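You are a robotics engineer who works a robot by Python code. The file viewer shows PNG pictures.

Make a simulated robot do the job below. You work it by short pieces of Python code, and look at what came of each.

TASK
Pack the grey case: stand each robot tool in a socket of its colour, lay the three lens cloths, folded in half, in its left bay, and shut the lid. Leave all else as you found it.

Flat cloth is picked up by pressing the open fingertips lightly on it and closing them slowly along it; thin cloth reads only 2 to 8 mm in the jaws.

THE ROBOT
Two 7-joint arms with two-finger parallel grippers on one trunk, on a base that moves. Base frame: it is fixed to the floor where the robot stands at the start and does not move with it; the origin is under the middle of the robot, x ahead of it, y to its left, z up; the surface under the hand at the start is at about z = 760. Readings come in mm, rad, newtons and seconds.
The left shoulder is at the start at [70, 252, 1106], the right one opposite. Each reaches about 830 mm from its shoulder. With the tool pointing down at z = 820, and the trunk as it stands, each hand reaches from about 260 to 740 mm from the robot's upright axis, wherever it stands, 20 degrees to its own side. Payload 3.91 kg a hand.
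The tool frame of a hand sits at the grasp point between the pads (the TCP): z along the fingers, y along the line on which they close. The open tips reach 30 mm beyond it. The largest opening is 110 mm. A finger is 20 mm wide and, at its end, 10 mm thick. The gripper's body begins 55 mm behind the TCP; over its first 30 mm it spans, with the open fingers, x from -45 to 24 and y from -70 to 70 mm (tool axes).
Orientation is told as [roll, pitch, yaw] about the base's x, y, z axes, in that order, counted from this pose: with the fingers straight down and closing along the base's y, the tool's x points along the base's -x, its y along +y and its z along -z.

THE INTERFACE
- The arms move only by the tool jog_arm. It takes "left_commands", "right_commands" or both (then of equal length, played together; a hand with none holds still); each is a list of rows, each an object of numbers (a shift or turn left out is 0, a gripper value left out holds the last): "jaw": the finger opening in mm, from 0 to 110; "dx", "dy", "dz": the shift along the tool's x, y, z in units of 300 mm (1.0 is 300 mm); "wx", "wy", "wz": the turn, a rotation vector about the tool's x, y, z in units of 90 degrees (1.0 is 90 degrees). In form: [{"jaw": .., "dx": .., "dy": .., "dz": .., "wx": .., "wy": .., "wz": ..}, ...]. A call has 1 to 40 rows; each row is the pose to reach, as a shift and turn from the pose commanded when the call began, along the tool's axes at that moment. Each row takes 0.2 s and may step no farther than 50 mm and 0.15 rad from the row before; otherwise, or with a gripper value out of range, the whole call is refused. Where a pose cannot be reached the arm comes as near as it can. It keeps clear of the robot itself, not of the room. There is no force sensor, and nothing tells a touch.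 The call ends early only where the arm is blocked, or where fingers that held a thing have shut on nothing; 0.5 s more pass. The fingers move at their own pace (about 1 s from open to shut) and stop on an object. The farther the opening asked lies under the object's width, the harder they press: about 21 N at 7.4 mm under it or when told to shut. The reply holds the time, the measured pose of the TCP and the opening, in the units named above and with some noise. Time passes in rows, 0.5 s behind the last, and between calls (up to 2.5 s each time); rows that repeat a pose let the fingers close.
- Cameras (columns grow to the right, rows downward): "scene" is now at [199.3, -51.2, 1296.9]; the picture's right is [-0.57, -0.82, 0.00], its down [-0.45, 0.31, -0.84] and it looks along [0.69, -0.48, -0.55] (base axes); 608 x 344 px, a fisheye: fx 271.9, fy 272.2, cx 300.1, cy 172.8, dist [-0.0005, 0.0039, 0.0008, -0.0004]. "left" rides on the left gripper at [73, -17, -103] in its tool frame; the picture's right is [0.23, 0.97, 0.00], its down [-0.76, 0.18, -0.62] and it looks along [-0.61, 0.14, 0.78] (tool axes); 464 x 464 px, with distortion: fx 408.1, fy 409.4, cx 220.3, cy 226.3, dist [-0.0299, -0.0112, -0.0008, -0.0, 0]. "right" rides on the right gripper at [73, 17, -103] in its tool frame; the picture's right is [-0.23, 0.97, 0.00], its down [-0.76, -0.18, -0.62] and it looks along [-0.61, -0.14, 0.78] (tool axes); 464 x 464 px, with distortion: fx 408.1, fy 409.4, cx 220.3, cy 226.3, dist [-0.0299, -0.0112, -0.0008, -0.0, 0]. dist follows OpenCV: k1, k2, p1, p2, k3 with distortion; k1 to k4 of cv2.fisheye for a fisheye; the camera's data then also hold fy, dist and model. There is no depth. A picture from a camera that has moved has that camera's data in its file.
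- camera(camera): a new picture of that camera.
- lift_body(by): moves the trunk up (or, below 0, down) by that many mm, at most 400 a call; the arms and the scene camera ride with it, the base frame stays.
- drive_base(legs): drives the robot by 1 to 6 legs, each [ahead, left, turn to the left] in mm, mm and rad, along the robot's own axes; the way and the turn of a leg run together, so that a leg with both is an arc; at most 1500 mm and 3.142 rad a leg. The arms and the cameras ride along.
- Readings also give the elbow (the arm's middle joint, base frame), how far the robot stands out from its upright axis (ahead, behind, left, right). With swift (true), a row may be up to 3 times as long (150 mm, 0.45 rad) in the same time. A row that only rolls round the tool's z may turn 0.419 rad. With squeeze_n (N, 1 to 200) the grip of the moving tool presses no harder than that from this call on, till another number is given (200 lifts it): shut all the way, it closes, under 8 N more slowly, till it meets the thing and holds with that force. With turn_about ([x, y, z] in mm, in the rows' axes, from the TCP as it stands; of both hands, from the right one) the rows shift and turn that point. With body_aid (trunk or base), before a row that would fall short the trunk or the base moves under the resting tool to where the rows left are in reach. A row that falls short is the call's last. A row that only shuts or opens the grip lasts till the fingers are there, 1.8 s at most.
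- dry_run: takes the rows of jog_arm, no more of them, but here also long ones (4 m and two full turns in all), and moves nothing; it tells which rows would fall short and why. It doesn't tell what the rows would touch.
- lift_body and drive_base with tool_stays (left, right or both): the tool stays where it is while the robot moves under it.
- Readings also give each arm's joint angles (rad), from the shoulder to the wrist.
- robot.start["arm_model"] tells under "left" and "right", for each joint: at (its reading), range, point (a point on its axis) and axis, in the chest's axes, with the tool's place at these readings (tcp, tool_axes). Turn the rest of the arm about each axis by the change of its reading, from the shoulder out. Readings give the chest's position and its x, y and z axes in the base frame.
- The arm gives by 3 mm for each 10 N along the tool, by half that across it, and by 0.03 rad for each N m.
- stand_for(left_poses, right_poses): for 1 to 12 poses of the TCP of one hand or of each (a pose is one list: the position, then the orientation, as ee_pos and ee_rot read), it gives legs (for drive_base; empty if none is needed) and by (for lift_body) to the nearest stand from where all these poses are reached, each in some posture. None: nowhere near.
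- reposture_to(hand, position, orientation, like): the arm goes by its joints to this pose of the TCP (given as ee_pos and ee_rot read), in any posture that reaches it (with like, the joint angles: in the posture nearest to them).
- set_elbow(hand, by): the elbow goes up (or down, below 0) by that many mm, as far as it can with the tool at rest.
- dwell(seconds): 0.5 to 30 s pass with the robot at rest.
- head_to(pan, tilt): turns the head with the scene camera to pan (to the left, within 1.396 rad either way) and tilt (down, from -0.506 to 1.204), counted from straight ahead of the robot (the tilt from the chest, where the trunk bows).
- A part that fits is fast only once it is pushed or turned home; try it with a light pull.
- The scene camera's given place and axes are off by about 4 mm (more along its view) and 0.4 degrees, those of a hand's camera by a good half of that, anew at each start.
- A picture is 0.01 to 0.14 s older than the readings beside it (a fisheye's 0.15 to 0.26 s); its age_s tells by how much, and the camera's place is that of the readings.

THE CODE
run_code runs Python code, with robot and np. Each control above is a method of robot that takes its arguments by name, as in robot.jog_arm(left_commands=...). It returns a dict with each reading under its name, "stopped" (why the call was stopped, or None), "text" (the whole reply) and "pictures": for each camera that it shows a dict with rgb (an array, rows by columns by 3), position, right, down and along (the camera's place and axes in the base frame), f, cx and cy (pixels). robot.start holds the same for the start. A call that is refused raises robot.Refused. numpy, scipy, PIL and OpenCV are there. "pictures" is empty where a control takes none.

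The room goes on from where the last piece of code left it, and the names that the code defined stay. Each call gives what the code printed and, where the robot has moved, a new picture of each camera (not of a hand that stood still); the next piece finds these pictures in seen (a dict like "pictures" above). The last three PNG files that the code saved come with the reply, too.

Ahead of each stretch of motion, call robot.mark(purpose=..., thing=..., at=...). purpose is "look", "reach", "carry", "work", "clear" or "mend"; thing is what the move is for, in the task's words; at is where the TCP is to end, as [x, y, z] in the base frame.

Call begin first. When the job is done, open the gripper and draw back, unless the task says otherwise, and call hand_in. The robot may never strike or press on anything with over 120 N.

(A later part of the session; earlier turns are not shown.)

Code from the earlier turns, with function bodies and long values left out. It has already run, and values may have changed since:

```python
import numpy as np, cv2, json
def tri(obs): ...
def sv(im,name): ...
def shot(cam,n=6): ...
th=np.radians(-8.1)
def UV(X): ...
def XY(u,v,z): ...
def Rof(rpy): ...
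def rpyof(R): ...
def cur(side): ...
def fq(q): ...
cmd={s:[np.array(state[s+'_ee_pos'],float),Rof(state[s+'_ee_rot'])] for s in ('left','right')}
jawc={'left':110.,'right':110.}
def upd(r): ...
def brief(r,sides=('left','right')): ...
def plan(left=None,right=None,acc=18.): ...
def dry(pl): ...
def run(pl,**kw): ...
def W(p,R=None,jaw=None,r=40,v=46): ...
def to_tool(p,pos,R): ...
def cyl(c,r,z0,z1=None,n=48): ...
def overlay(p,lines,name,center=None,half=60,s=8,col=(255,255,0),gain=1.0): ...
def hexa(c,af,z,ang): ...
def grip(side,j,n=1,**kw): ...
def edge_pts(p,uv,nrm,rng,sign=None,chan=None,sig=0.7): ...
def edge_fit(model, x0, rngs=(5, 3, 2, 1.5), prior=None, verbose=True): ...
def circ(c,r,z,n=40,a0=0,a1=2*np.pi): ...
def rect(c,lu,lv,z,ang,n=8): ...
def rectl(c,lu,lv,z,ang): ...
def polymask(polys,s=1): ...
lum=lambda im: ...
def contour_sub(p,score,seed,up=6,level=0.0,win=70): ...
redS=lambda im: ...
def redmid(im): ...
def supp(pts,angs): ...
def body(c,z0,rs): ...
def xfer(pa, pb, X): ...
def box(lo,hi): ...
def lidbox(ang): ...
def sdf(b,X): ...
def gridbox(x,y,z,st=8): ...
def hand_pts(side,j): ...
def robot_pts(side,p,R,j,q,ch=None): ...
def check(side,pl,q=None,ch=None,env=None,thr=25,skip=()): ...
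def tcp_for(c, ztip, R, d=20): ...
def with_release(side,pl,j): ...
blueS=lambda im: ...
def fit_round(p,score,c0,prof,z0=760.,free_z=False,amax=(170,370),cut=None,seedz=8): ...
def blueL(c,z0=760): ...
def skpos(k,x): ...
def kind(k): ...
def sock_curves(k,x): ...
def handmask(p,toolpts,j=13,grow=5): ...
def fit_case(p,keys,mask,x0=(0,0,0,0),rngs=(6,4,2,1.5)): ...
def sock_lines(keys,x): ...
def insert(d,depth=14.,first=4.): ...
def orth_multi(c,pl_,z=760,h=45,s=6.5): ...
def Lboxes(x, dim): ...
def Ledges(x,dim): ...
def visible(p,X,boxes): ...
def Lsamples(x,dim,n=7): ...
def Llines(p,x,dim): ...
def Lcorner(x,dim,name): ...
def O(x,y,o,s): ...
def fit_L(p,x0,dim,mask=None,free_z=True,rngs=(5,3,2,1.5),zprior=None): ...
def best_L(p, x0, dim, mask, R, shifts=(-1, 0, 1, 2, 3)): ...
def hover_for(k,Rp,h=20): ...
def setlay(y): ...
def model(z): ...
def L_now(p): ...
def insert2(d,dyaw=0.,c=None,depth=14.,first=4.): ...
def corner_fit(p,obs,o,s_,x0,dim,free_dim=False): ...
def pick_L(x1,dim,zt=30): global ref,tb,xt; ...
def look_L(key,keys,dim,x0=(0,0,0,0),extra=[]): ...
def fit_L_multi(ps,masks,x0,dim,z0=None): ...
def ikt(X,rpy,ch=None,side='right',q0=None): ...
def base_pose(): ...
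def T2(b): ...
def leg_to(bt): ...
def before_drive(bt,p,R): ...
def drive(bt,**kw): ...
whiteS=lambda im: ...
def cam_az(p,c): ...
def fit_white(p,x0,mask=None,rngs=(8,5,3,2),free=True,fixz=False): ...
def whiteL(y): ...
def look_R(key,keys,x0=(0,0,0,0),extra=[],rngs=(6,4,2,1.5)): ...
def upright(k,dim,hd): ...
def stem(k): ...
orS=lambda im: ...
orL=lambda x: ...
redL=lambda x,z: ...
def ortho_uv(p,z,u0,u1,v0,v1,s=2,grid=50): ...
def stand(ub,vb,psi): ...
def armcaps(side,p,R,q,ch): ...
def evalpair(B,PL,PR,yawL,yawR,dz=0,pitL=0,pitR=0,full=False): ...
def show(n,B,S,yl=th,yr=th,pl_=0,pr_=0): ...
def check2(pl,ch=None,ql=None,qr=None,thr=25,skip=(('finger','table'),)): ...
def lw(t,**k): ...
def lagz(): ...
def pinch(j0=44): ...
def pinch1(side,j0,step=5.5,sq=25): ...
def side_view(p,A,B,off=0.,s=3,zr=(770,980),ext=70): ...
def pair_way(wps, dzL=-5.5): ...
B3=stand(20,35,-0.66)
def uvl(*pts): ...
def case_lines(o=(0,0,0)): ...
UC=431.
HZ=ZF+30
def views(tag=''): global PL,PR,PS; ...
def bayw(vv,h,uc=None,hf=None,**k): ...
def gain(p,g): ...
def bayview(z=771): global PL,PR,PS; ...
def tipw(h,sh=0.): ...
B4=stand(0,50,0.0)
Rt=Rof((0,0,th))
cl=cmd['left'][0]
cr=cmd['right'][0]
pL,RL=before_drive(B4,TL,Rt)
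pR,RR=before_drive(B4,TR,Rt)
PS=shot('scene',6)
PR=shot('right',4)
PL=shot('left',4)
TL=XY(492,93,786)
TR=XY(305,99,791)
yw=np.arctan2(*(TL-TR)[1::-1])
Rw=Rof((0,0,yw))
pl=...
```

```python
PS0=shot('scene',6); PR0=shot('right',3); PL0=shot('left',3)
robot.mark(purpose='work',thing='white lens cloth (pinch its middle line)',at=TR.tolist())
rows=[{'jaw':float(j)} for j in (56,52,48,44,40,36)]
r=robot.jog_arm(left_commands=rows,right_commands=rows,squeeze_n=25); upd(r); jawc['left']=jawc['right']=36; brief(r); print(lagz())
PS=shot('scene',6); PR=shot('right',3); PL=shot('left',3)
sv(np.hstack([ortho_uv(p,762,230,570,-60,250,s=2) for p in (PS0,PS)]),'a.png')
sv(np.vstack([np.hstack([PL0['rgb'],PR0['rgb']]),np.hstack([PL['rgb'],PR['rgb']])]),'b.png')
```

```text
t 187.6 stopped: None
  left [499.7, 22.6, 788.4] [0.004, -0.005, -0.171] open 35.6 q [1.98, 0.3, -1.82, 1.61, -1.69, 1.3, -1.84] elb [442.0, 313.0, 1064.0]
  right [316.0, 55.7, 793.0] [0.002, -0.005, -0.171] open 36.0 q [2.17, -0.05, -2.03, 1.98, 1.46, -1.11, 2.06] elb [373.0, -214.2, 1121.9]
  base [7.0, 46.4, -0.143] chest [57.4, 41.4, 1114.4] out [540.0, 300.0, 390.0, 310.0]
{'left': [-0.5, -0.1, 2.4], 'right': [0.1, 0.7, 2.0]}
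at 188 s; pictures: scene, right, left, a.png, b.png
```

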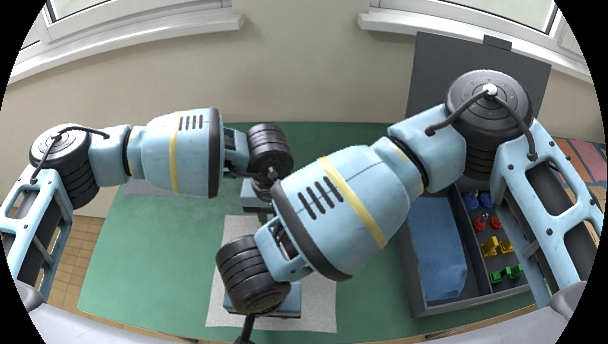

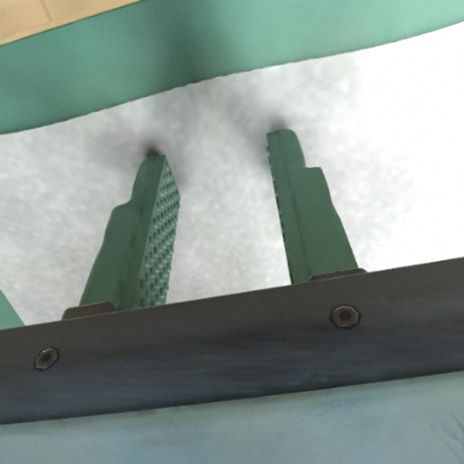

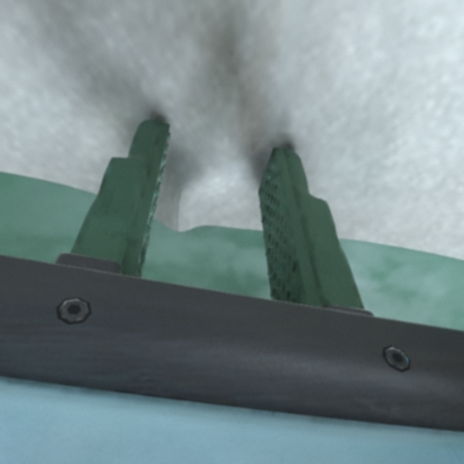

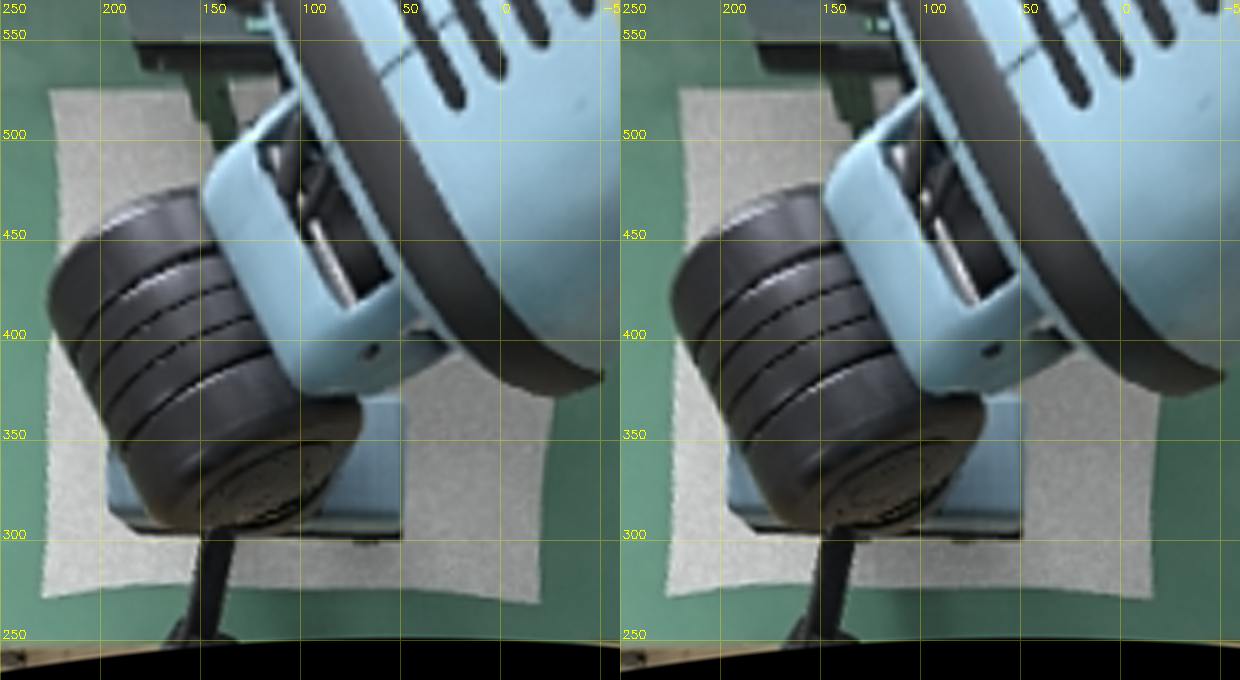

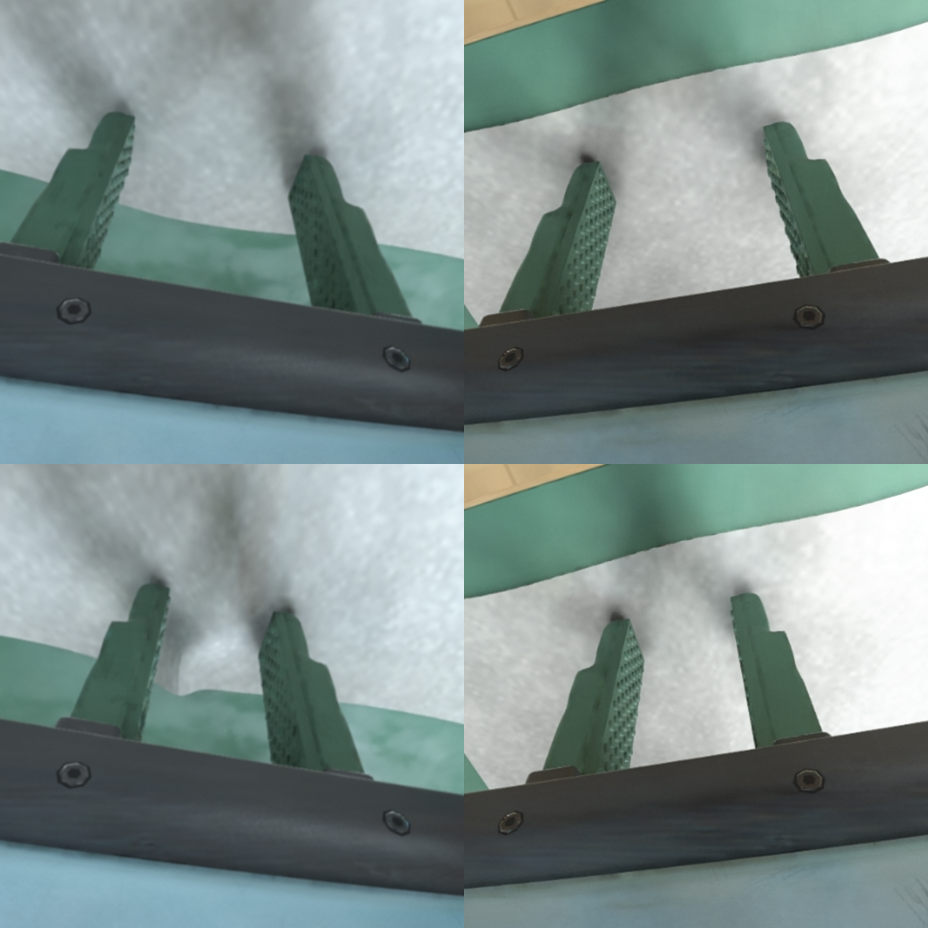

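```python
rows=[{'jaw':float(j)} for j in (32,28,24,20,16,12,0,0)]
r=robot.jog_arm(left_commands=rows,squeeze_n=25); upd(r); jawc['left']=0; brief(r); print(lagz())
PS=shot('scene',6); PR=shot('right',3); PL=shot('left',3)
sv(np.hstack([ortho_uv(p,762,230,570,-60,250,s=2) for p in (PS0,PS)]),'a.png')
sv(cv2.resize(np.hstack([PL['rgb'],PR['rgb']]),None,fx=1.8,fy=1.8),'b.png')
```

```text
t 194.9 stopped: None
  left [498.9, 22.6, 788.4] [0.0, -0.002, -0.176] open 4.3 q [1.98, 0.3, -1.82, 1.61, -1.69, 1.3, -1.84] elb [442.0, 313.0, 1064.0]
  right [316.0, 55.7, 793.1] [0.002, -0.005, -0.171] open 35.6 q [2.17, -0.05, -2.03, 1.98, 1.46, -1.11, 2.06] elb [373.0, -214.2, 1121.9]
  base [7.0, 46.4, -0.143] chest [57.3, 41.3, 1114.4] out [540.0, 300.0, 390.0, 310.0]
{'left': [-1.3, -0.1, 2.4], 'right': [0.1, 0.7, 2.1]}
at 195 s; pictures: scene, left, a.png, b.png
```

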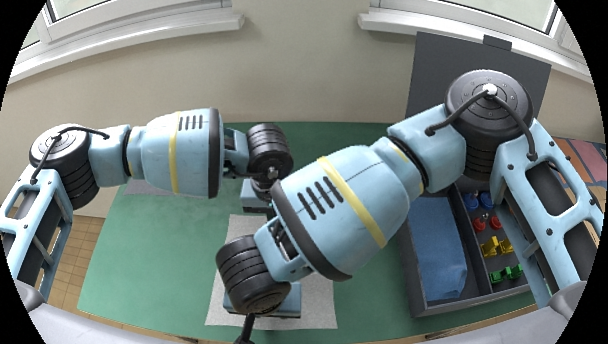

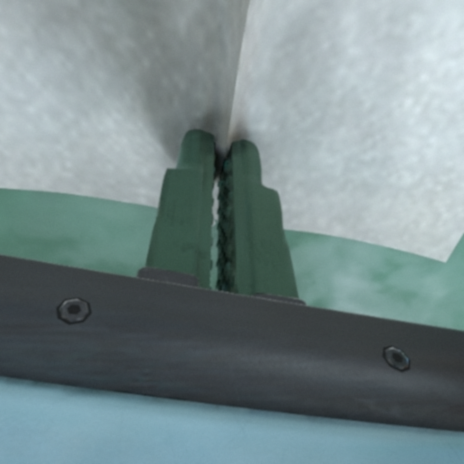

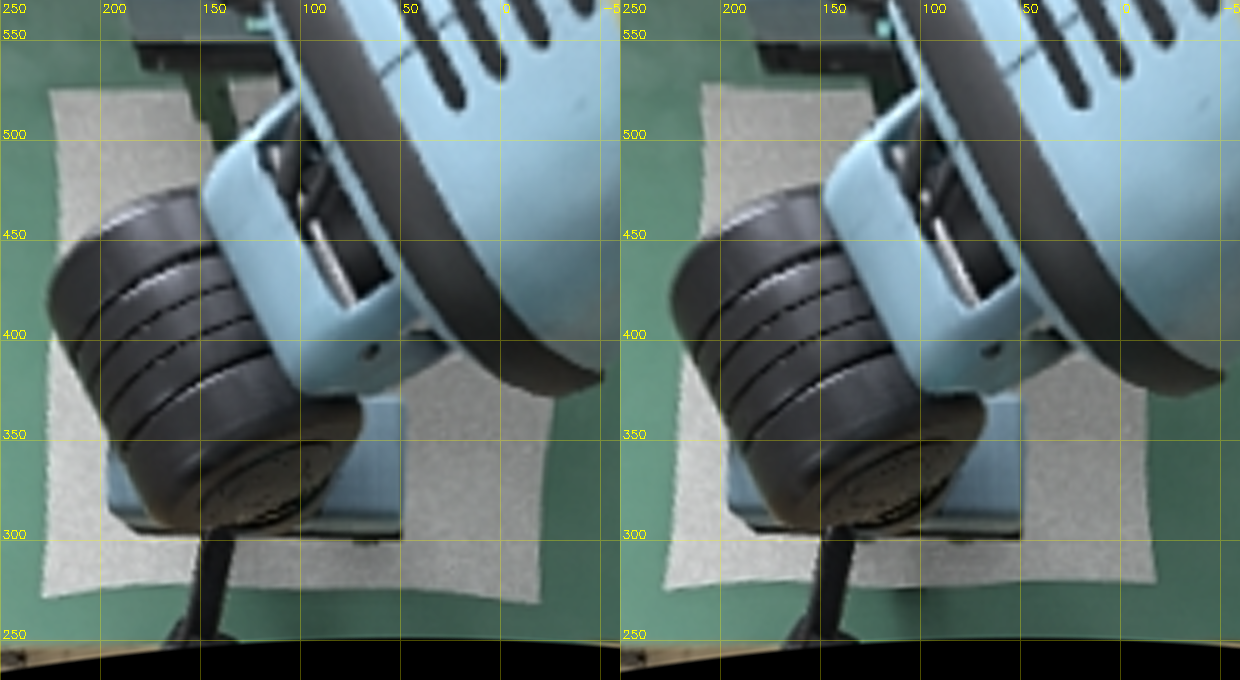

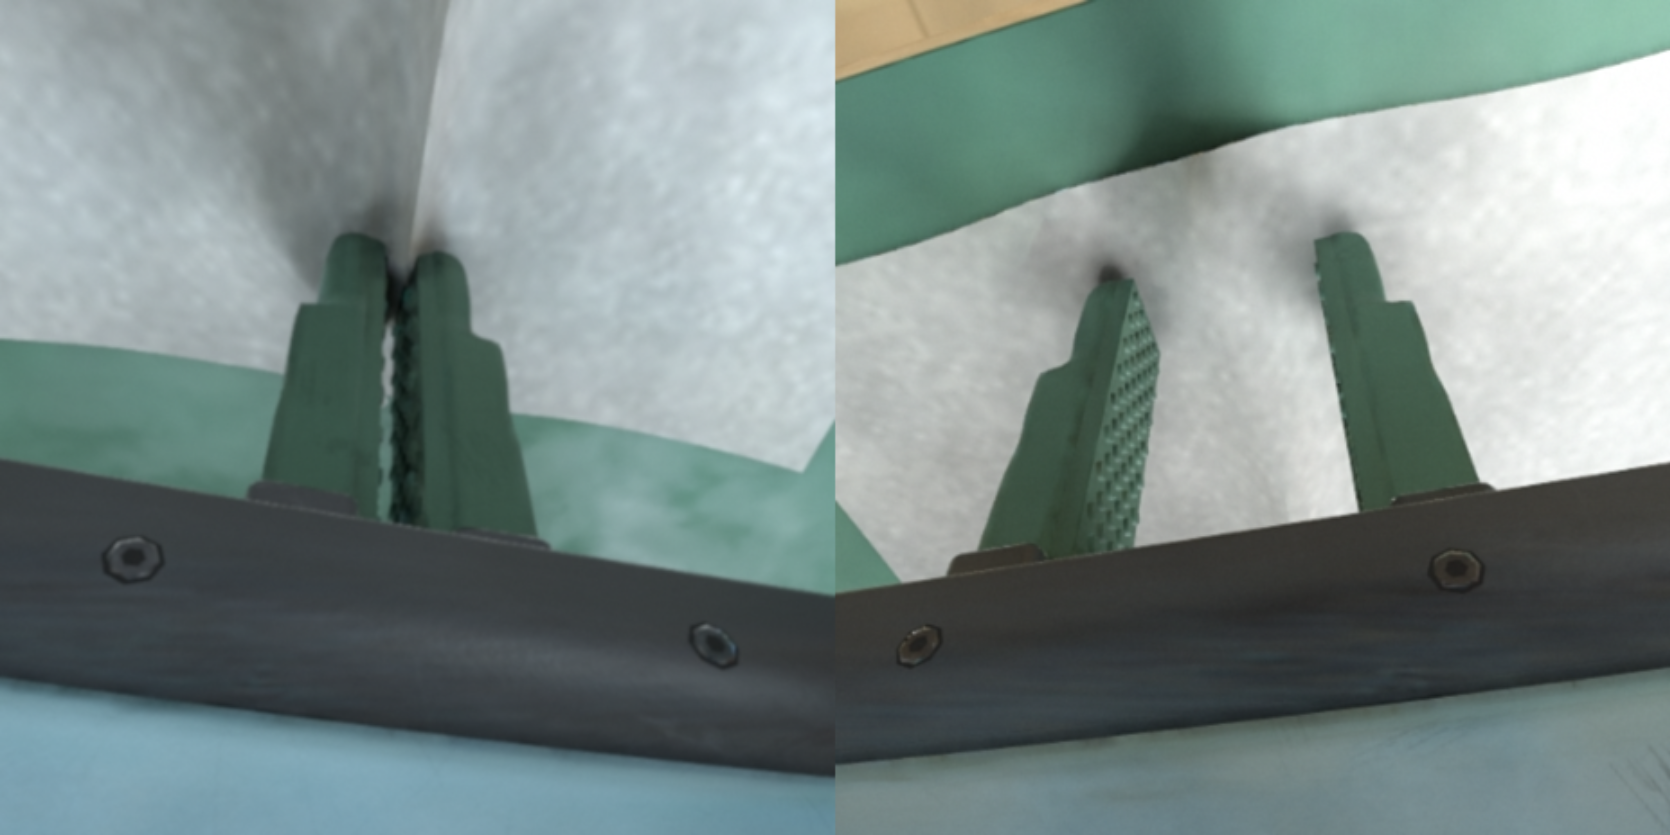

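```python
js=[32,28,24,20,16,12,0,0,0]
pL,RL=cmd['left']; pR,RR=cmd['right']
pl=dict(left=[(pL+[0,0,1.5*(k+1)],RL,0.) for k in range(len(js))],right=[(pR,RR,float(j)) for j in js])
r=run(pl,squeeze_n=25); print(lagz())
PS=shot('scene',6); PR=shot('right',3); PL=shot('left',3)
sv(np.hstack([ortho_uv(p,762,230,570,-60,250,s=2) for p in (PS0,PS)]),'a.png')
sv(cv2.resize(np.hstack([PL['rgb'],PR['rgb']]),None,fx=1.8,fy=1.8),'b.png')
```

```text
t 197.2 stopped: None
  left [499.9, 23.1, 799.6] [0.002, 0.002, -0.175] open 1.9 q [2.0, 0.31, -1.8, 1.62, -1.67, 1.32, -1.84] elb [442.1, 314.8, 1068.9]
  right [316.2, 55.5, 793.0] [0.002, -0.005, -0.171] open 2.5 q [2.17, -0.05, -2.03, 1.98, 1.46, -1.11, 2.06] elb [373.0, -214.2, 1121.9]
  base [7.0, 46.4, -0.143] chest [57.7, 41.3, 1114.4] out [540.0, 300.0, 390.0, 310.0]
{'left': [-0.3, 0.4, 0.1], 'right': [0.3, 0.5, 2.0]}
at 197 s; pictures: scene, right, left, a.png, b.png
```

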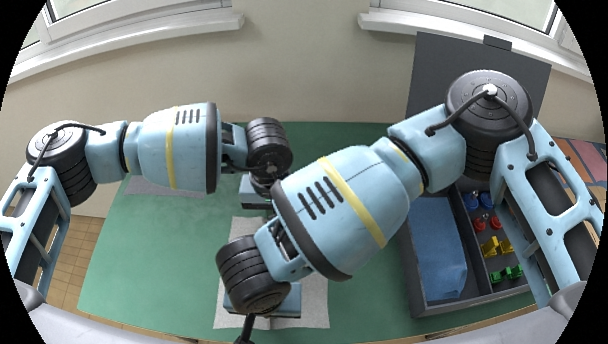

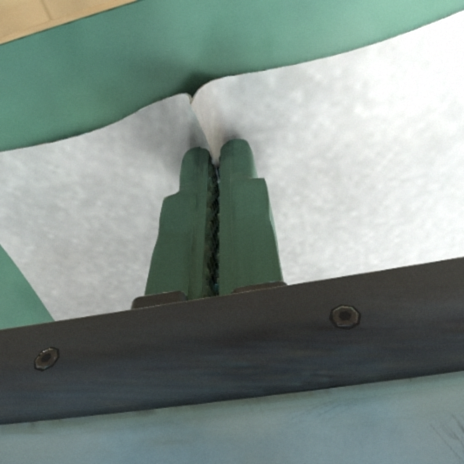

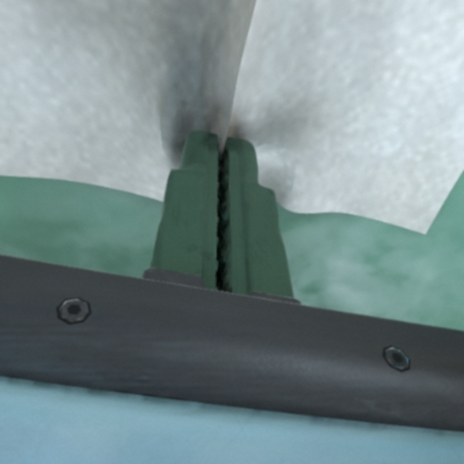

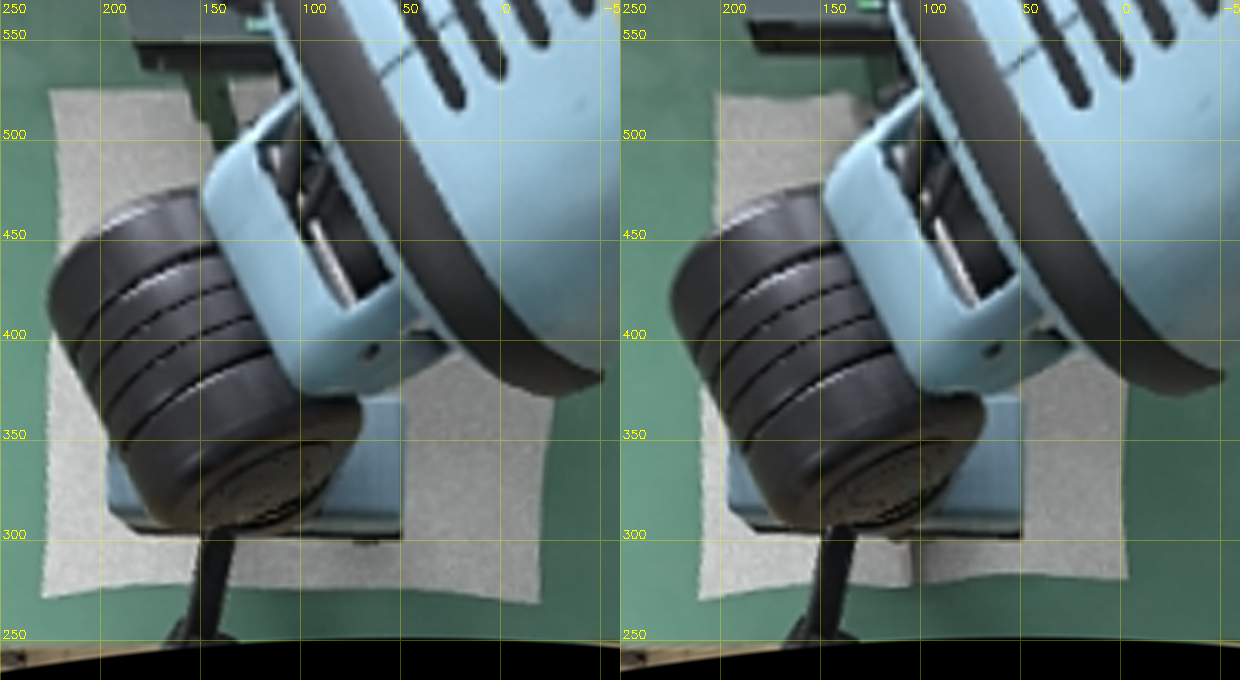

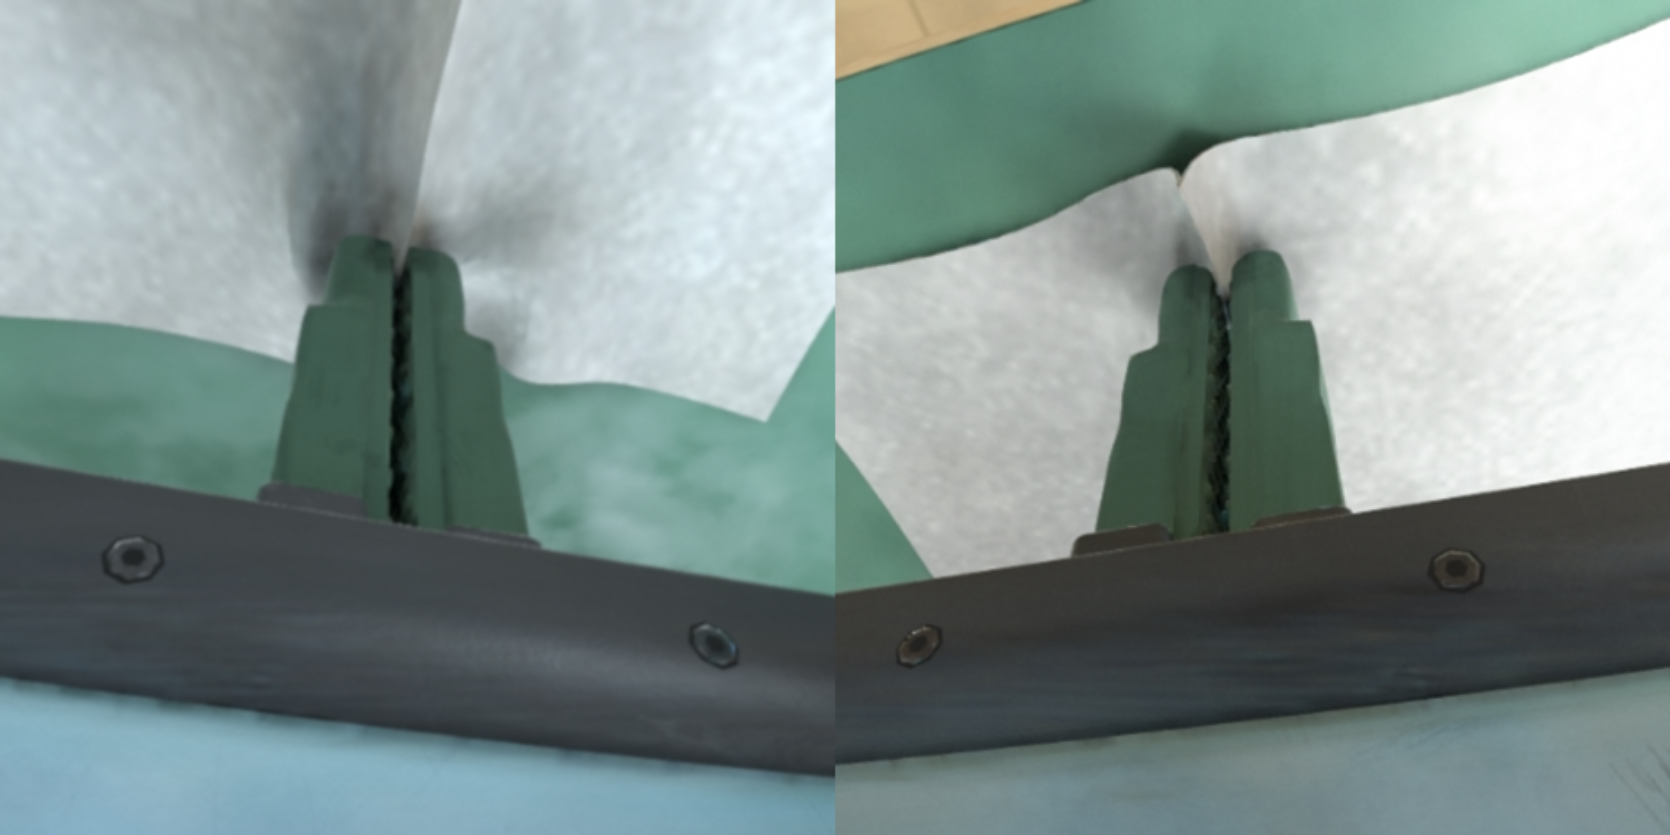

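```python
pL=cur('left')[0]; pR=cur('right')[0]; c0=(pL+pR)/2; half=np.linalg.norm((pL-pR)[:2])/2; yw0=np.arctan2(*(pL-pR)[1::-1]); print(half,yw0-th)
cT,RT=before_drive(B3,XY(UC,-236,HZ+192),Rof((0,0,th))); ywT=rpyof(RT)[2]; print(UV(cT),ywT-th)
def mid(f,z): 
    c=c0+(cT-c0)*f; c[2]=z; return c
wps=[(mid(0,835),yw0,half,dict(r=10,v=20)),(mid(0.0,905),yw0,half,dict(r=20,v=28))]+[(mid(f,z),yw0+(ywT-yw0)*f,half,dict(r=20,v=34)) for f,z in ((0.25,945),(0.5,968),(0.75,982),(1,HZ+192))]
pl=plan(**pair_way(wps)); check2(pl); dry(pl)
print([round(np.linalg.norm((a[0]-b[0])[:2]),1) for a,b in zip(pl['left'],pl['right'])])
print([round(a[0][2]-b[0][2],1) for a,b in zip(pl['left'],pl['right'])])
```

```text
93.26769269152099 -0.03320736478842223
[491.3  84.  990.5] 0.6583716694115407
left end q [2.28, 0.36, -1.65, 1.41, -1.39, 1.59, -1.44] elbow [ 436.4  333.4 1164.2] margin 0.42 err 0.0 close: {}
right end q [2.39, 0.32, -1.67, 1.89, 1.85, -1.48, 0.88] elbow [ 336.6 -329.5 1200.3] margin 0.36 err 0.0 close: {}
arm gap (28, 0)
13 rows; dry: every row is in reach
[np.float64(187.0), np.float64(186.7), np.float64(186.5), np.float64(186.5), np.float64(186.5), np.float64(185.9), np.float64(185.8), np.float64(185.8), np.float64(185.8), np.float64(185.8), np.float64(185.8), np.float64(186.1), np.float64(186.5)]
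[np.float64(4.9), np.float64(-1.4), np.float64(-5.5), np.float64(-5.5), np.float64(-5.4), np.float64(-5.5), np.float64(-5.7), np.float64(-5.5), np.float64(-5.5), np.float64(-5.5), np.float64(-5.5), np.float64(-5.5), np.float64(-5.5)]
at 197 s; pictures: scene
```

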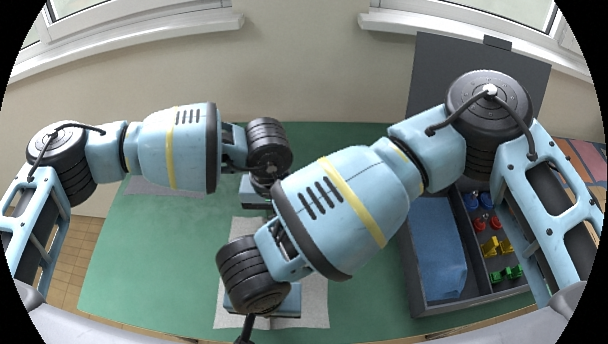

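```python
robot.mark(purpose='carry',thing='white lens cloth',at=XY(UC-half,-300,HZ+14).tolist())
r=run(pl); views()
```

```text
t 200.3 stopped: None
  left [578.8, 60.5, 985.7] [0.005, 0.0, 0.517] open 1.9 q [2.29, 0.36, -1.67, 1.41, -1.38, 1.58, -1.44] elb [436.0, 333.0, 1168.0]
  right [417.4, -31.6, 990.9] [-0.004, 0.002, 0.52] open 2.2 q [2.39, 0.31, -1.67, 1.88, 1.85, -1.48, 0.88] elb [337.0, -328.1, 1200.0]
  base [7.0, 46.4, -0.143] chest [57.9, 41.2, 1114.4] out [620.0, 300.0, 410.0, 380.0]
a.png origin 330 123 scale 4
at 200 s; pictures: scene, right, left, s.png, b.png, a.png
```

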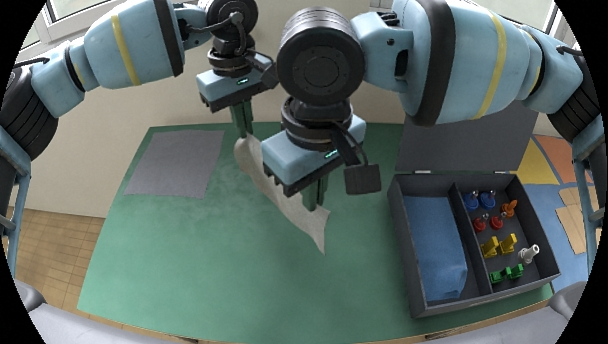

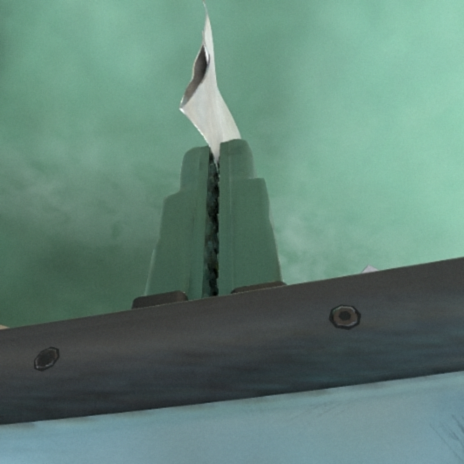

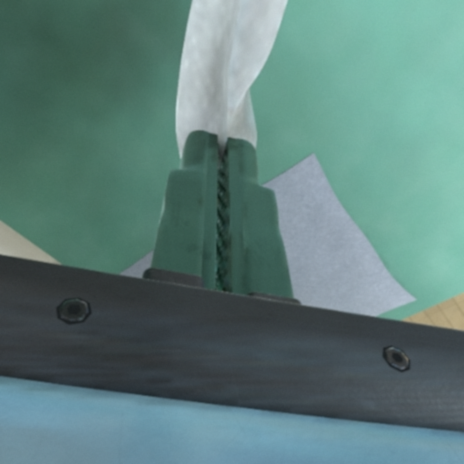

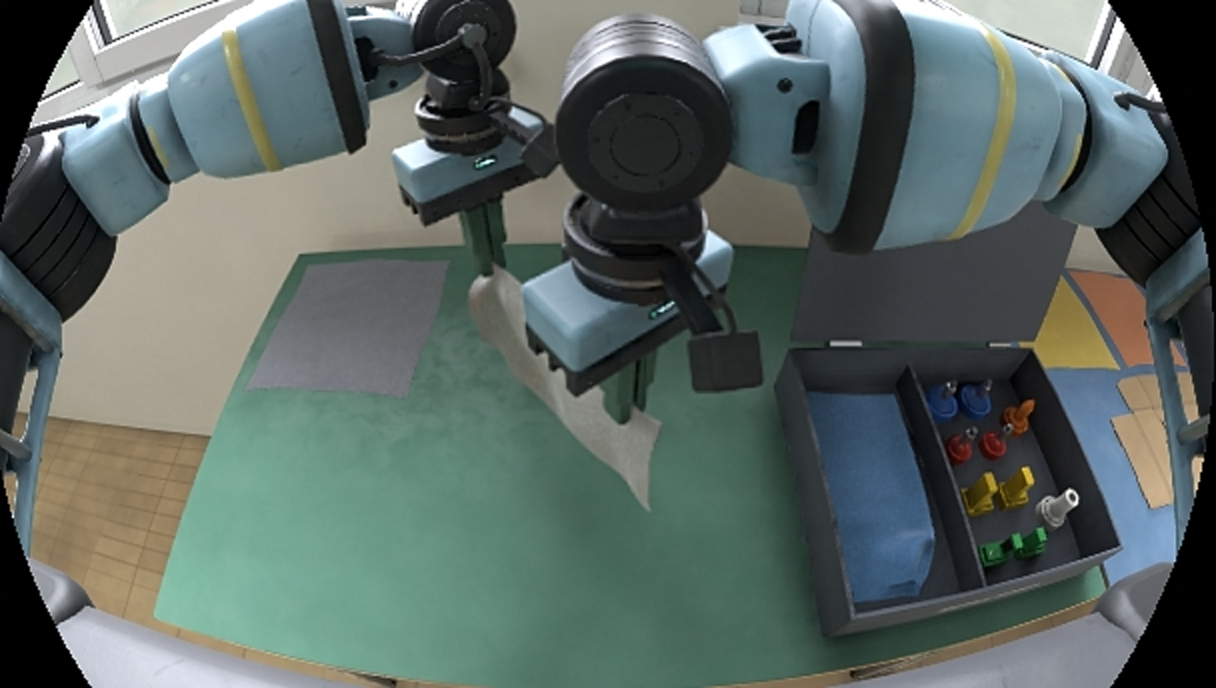

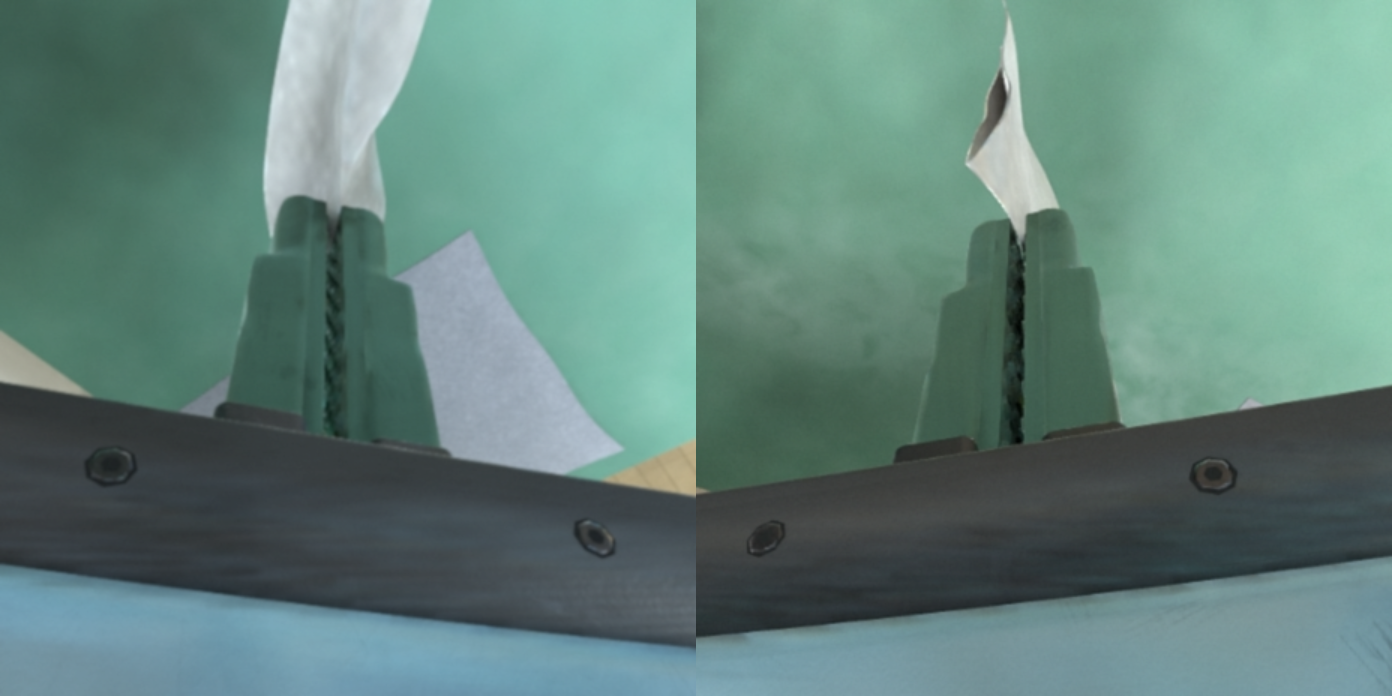

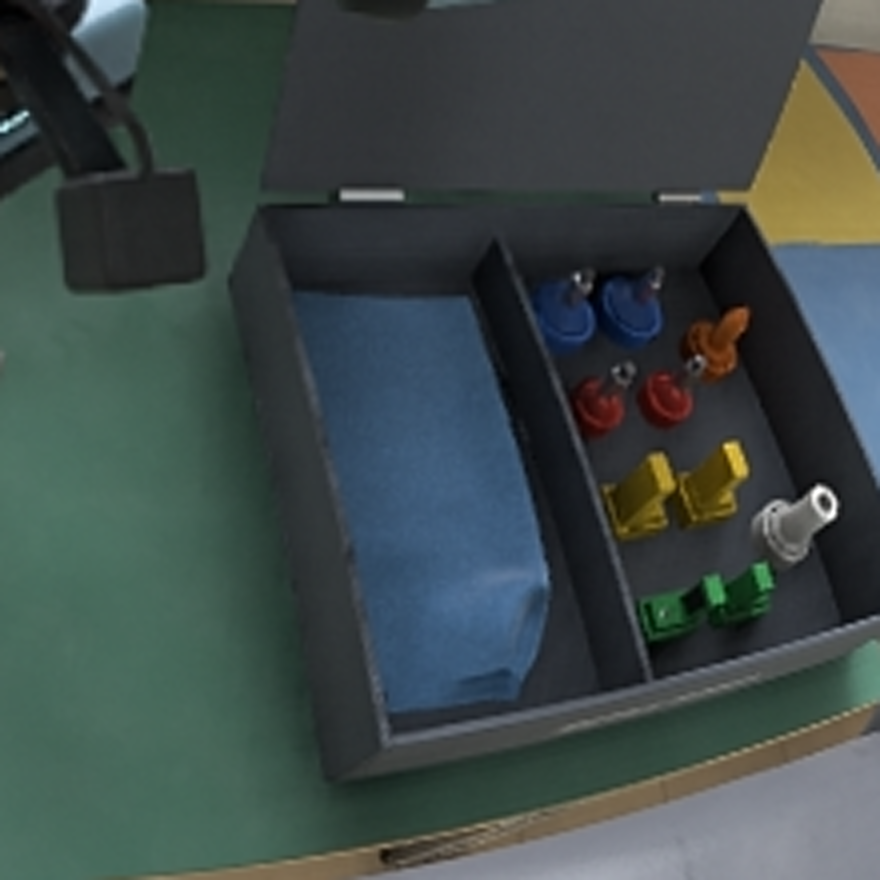

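```python
PG=shot('scene',10); PLG=shot('left',4); PRG=shot('right',4)
X,e=tri([(PG,(324.5,254.5)),(PRG,(205,3))]); print('low near corner',UV(X),e,'hang',cur('right')[0][2]-30-X[2])
X,e=tri([(PG,(330.5,211)),(PRG,(181,108))]); print('fold end',UV(X),e, UV(cur('right')[0]))
sv(side_view(PG,cur('left')[0],cur('right')[0],zr=(800,1000)),'a.png')
sv(np.hstack([ortho_uv(PG,762,540,860,240,560,s=2.5),ortho_uv(PLG,756.5,540,860,240,560,s=2.5)]),'b.png')
```

```text
low near corner [388.1   7.6 857.1] [array([0.9, 0.4]), array([2.1, 2.8])] hang 103.75326770730976
fold end [399.4   7.9 971. ] [array([1. , 0.9]), array([2.3, 5.4])] [417.7  27.5 990.9]
at 201 s; pictures: a.png, b.png
```

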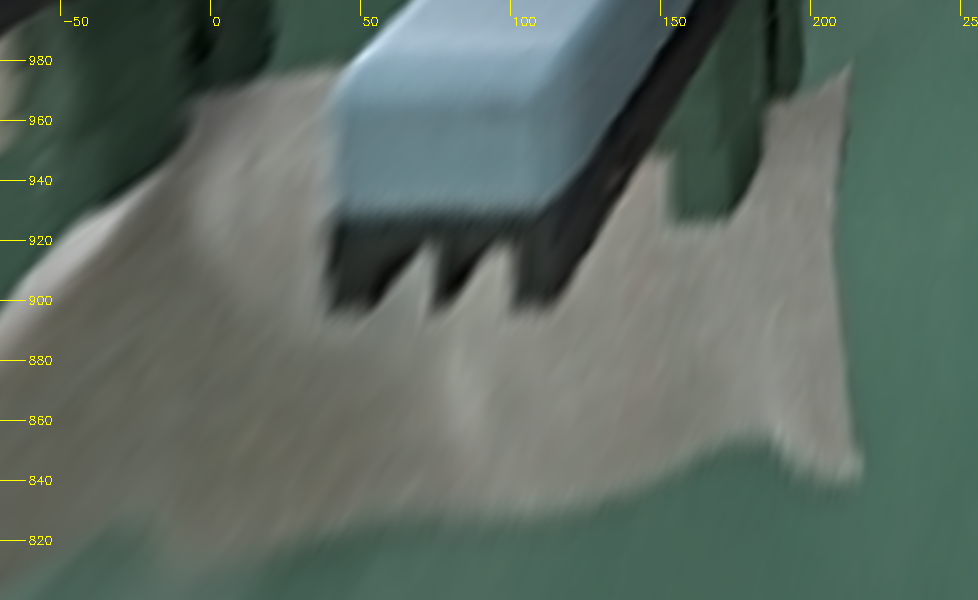

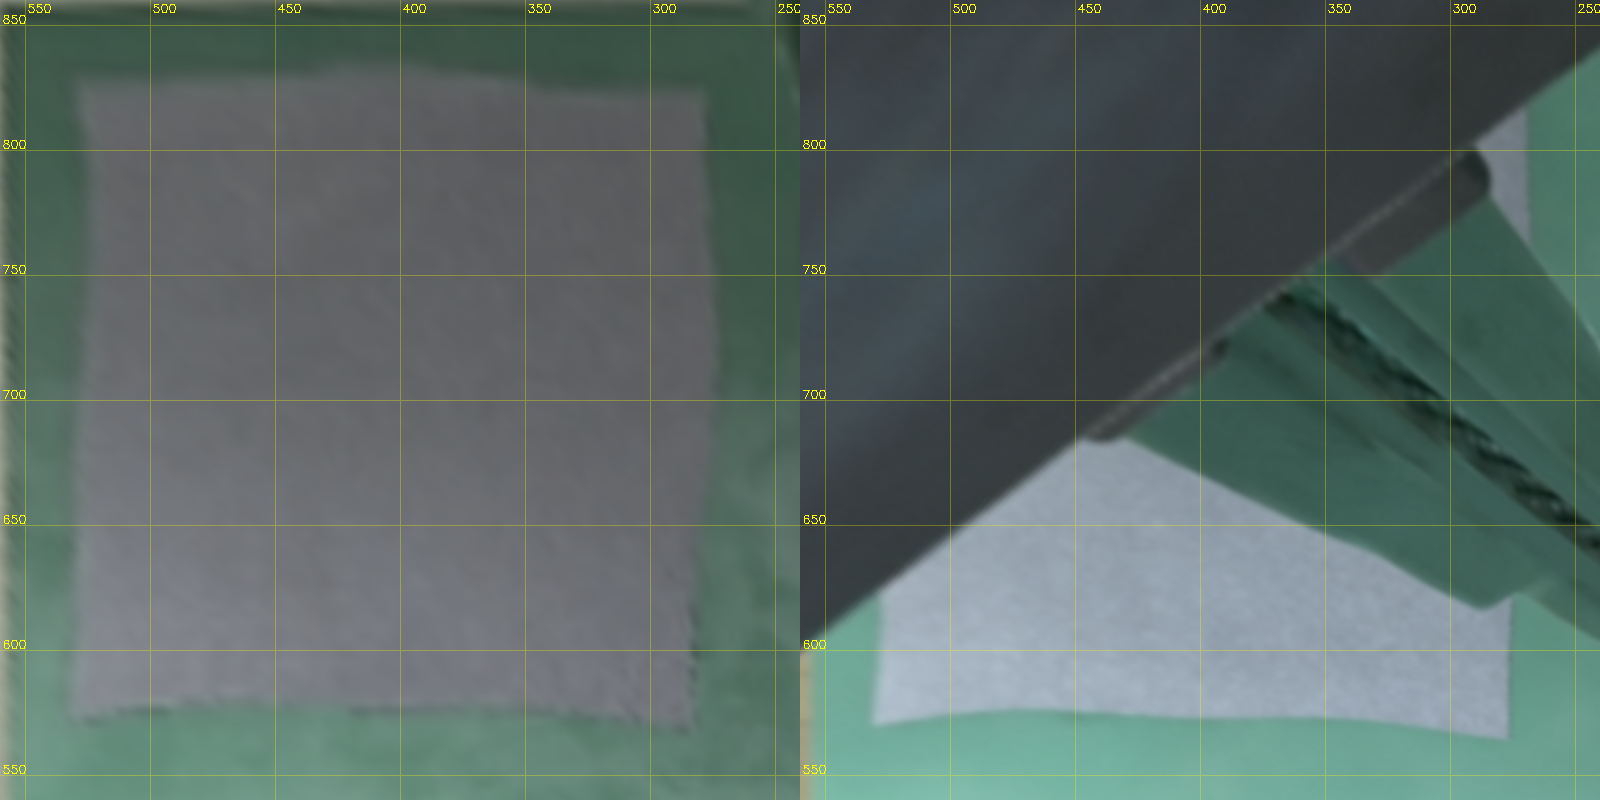

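```python
r=drive(B3); views(); print(UV(cur('left')[0]),UV(cur('right')[0]))
```

```text
leg [22.83, -5.0, -0.66]
t 203.1 stopped: None
  left [480.2, -312.3, 985.5] [0.003, -0.002, -0.154] open 1.9 q [2.29, 0.36, -1.67, 1.41, -1.38, 1.58, -1.44] elb [536.9, -10.0, 1168.1]
  right [296.0, -283.5, 990.9] [-0.002, 0.0, -0.152] open 2.2 q [2.39, 0.31, -1.67, 1.89, 1.85, -1.48, 0.89] elb [49.2, -467.0, 1200.1]
  base [24.5, 32.8, -0.813] chest [59.8, -3.4, 1114.8] out [620.0, 300.0, 410.0, 380.0]
   left cmd-meas [ 1.4  0.4 -0.5] [-0.003, 0.002, 0.001]
   right cmd-meas [ 1.2  0.  -0.4] [0.002, -0.0, -0.001]
a.png origin 166 103 scale 4
[ 519.4 -241.5  985.5] [ 333.  -239.   990.9]
at 203 s; pictures: scene, right, left, s.png, b.png, a.png
```

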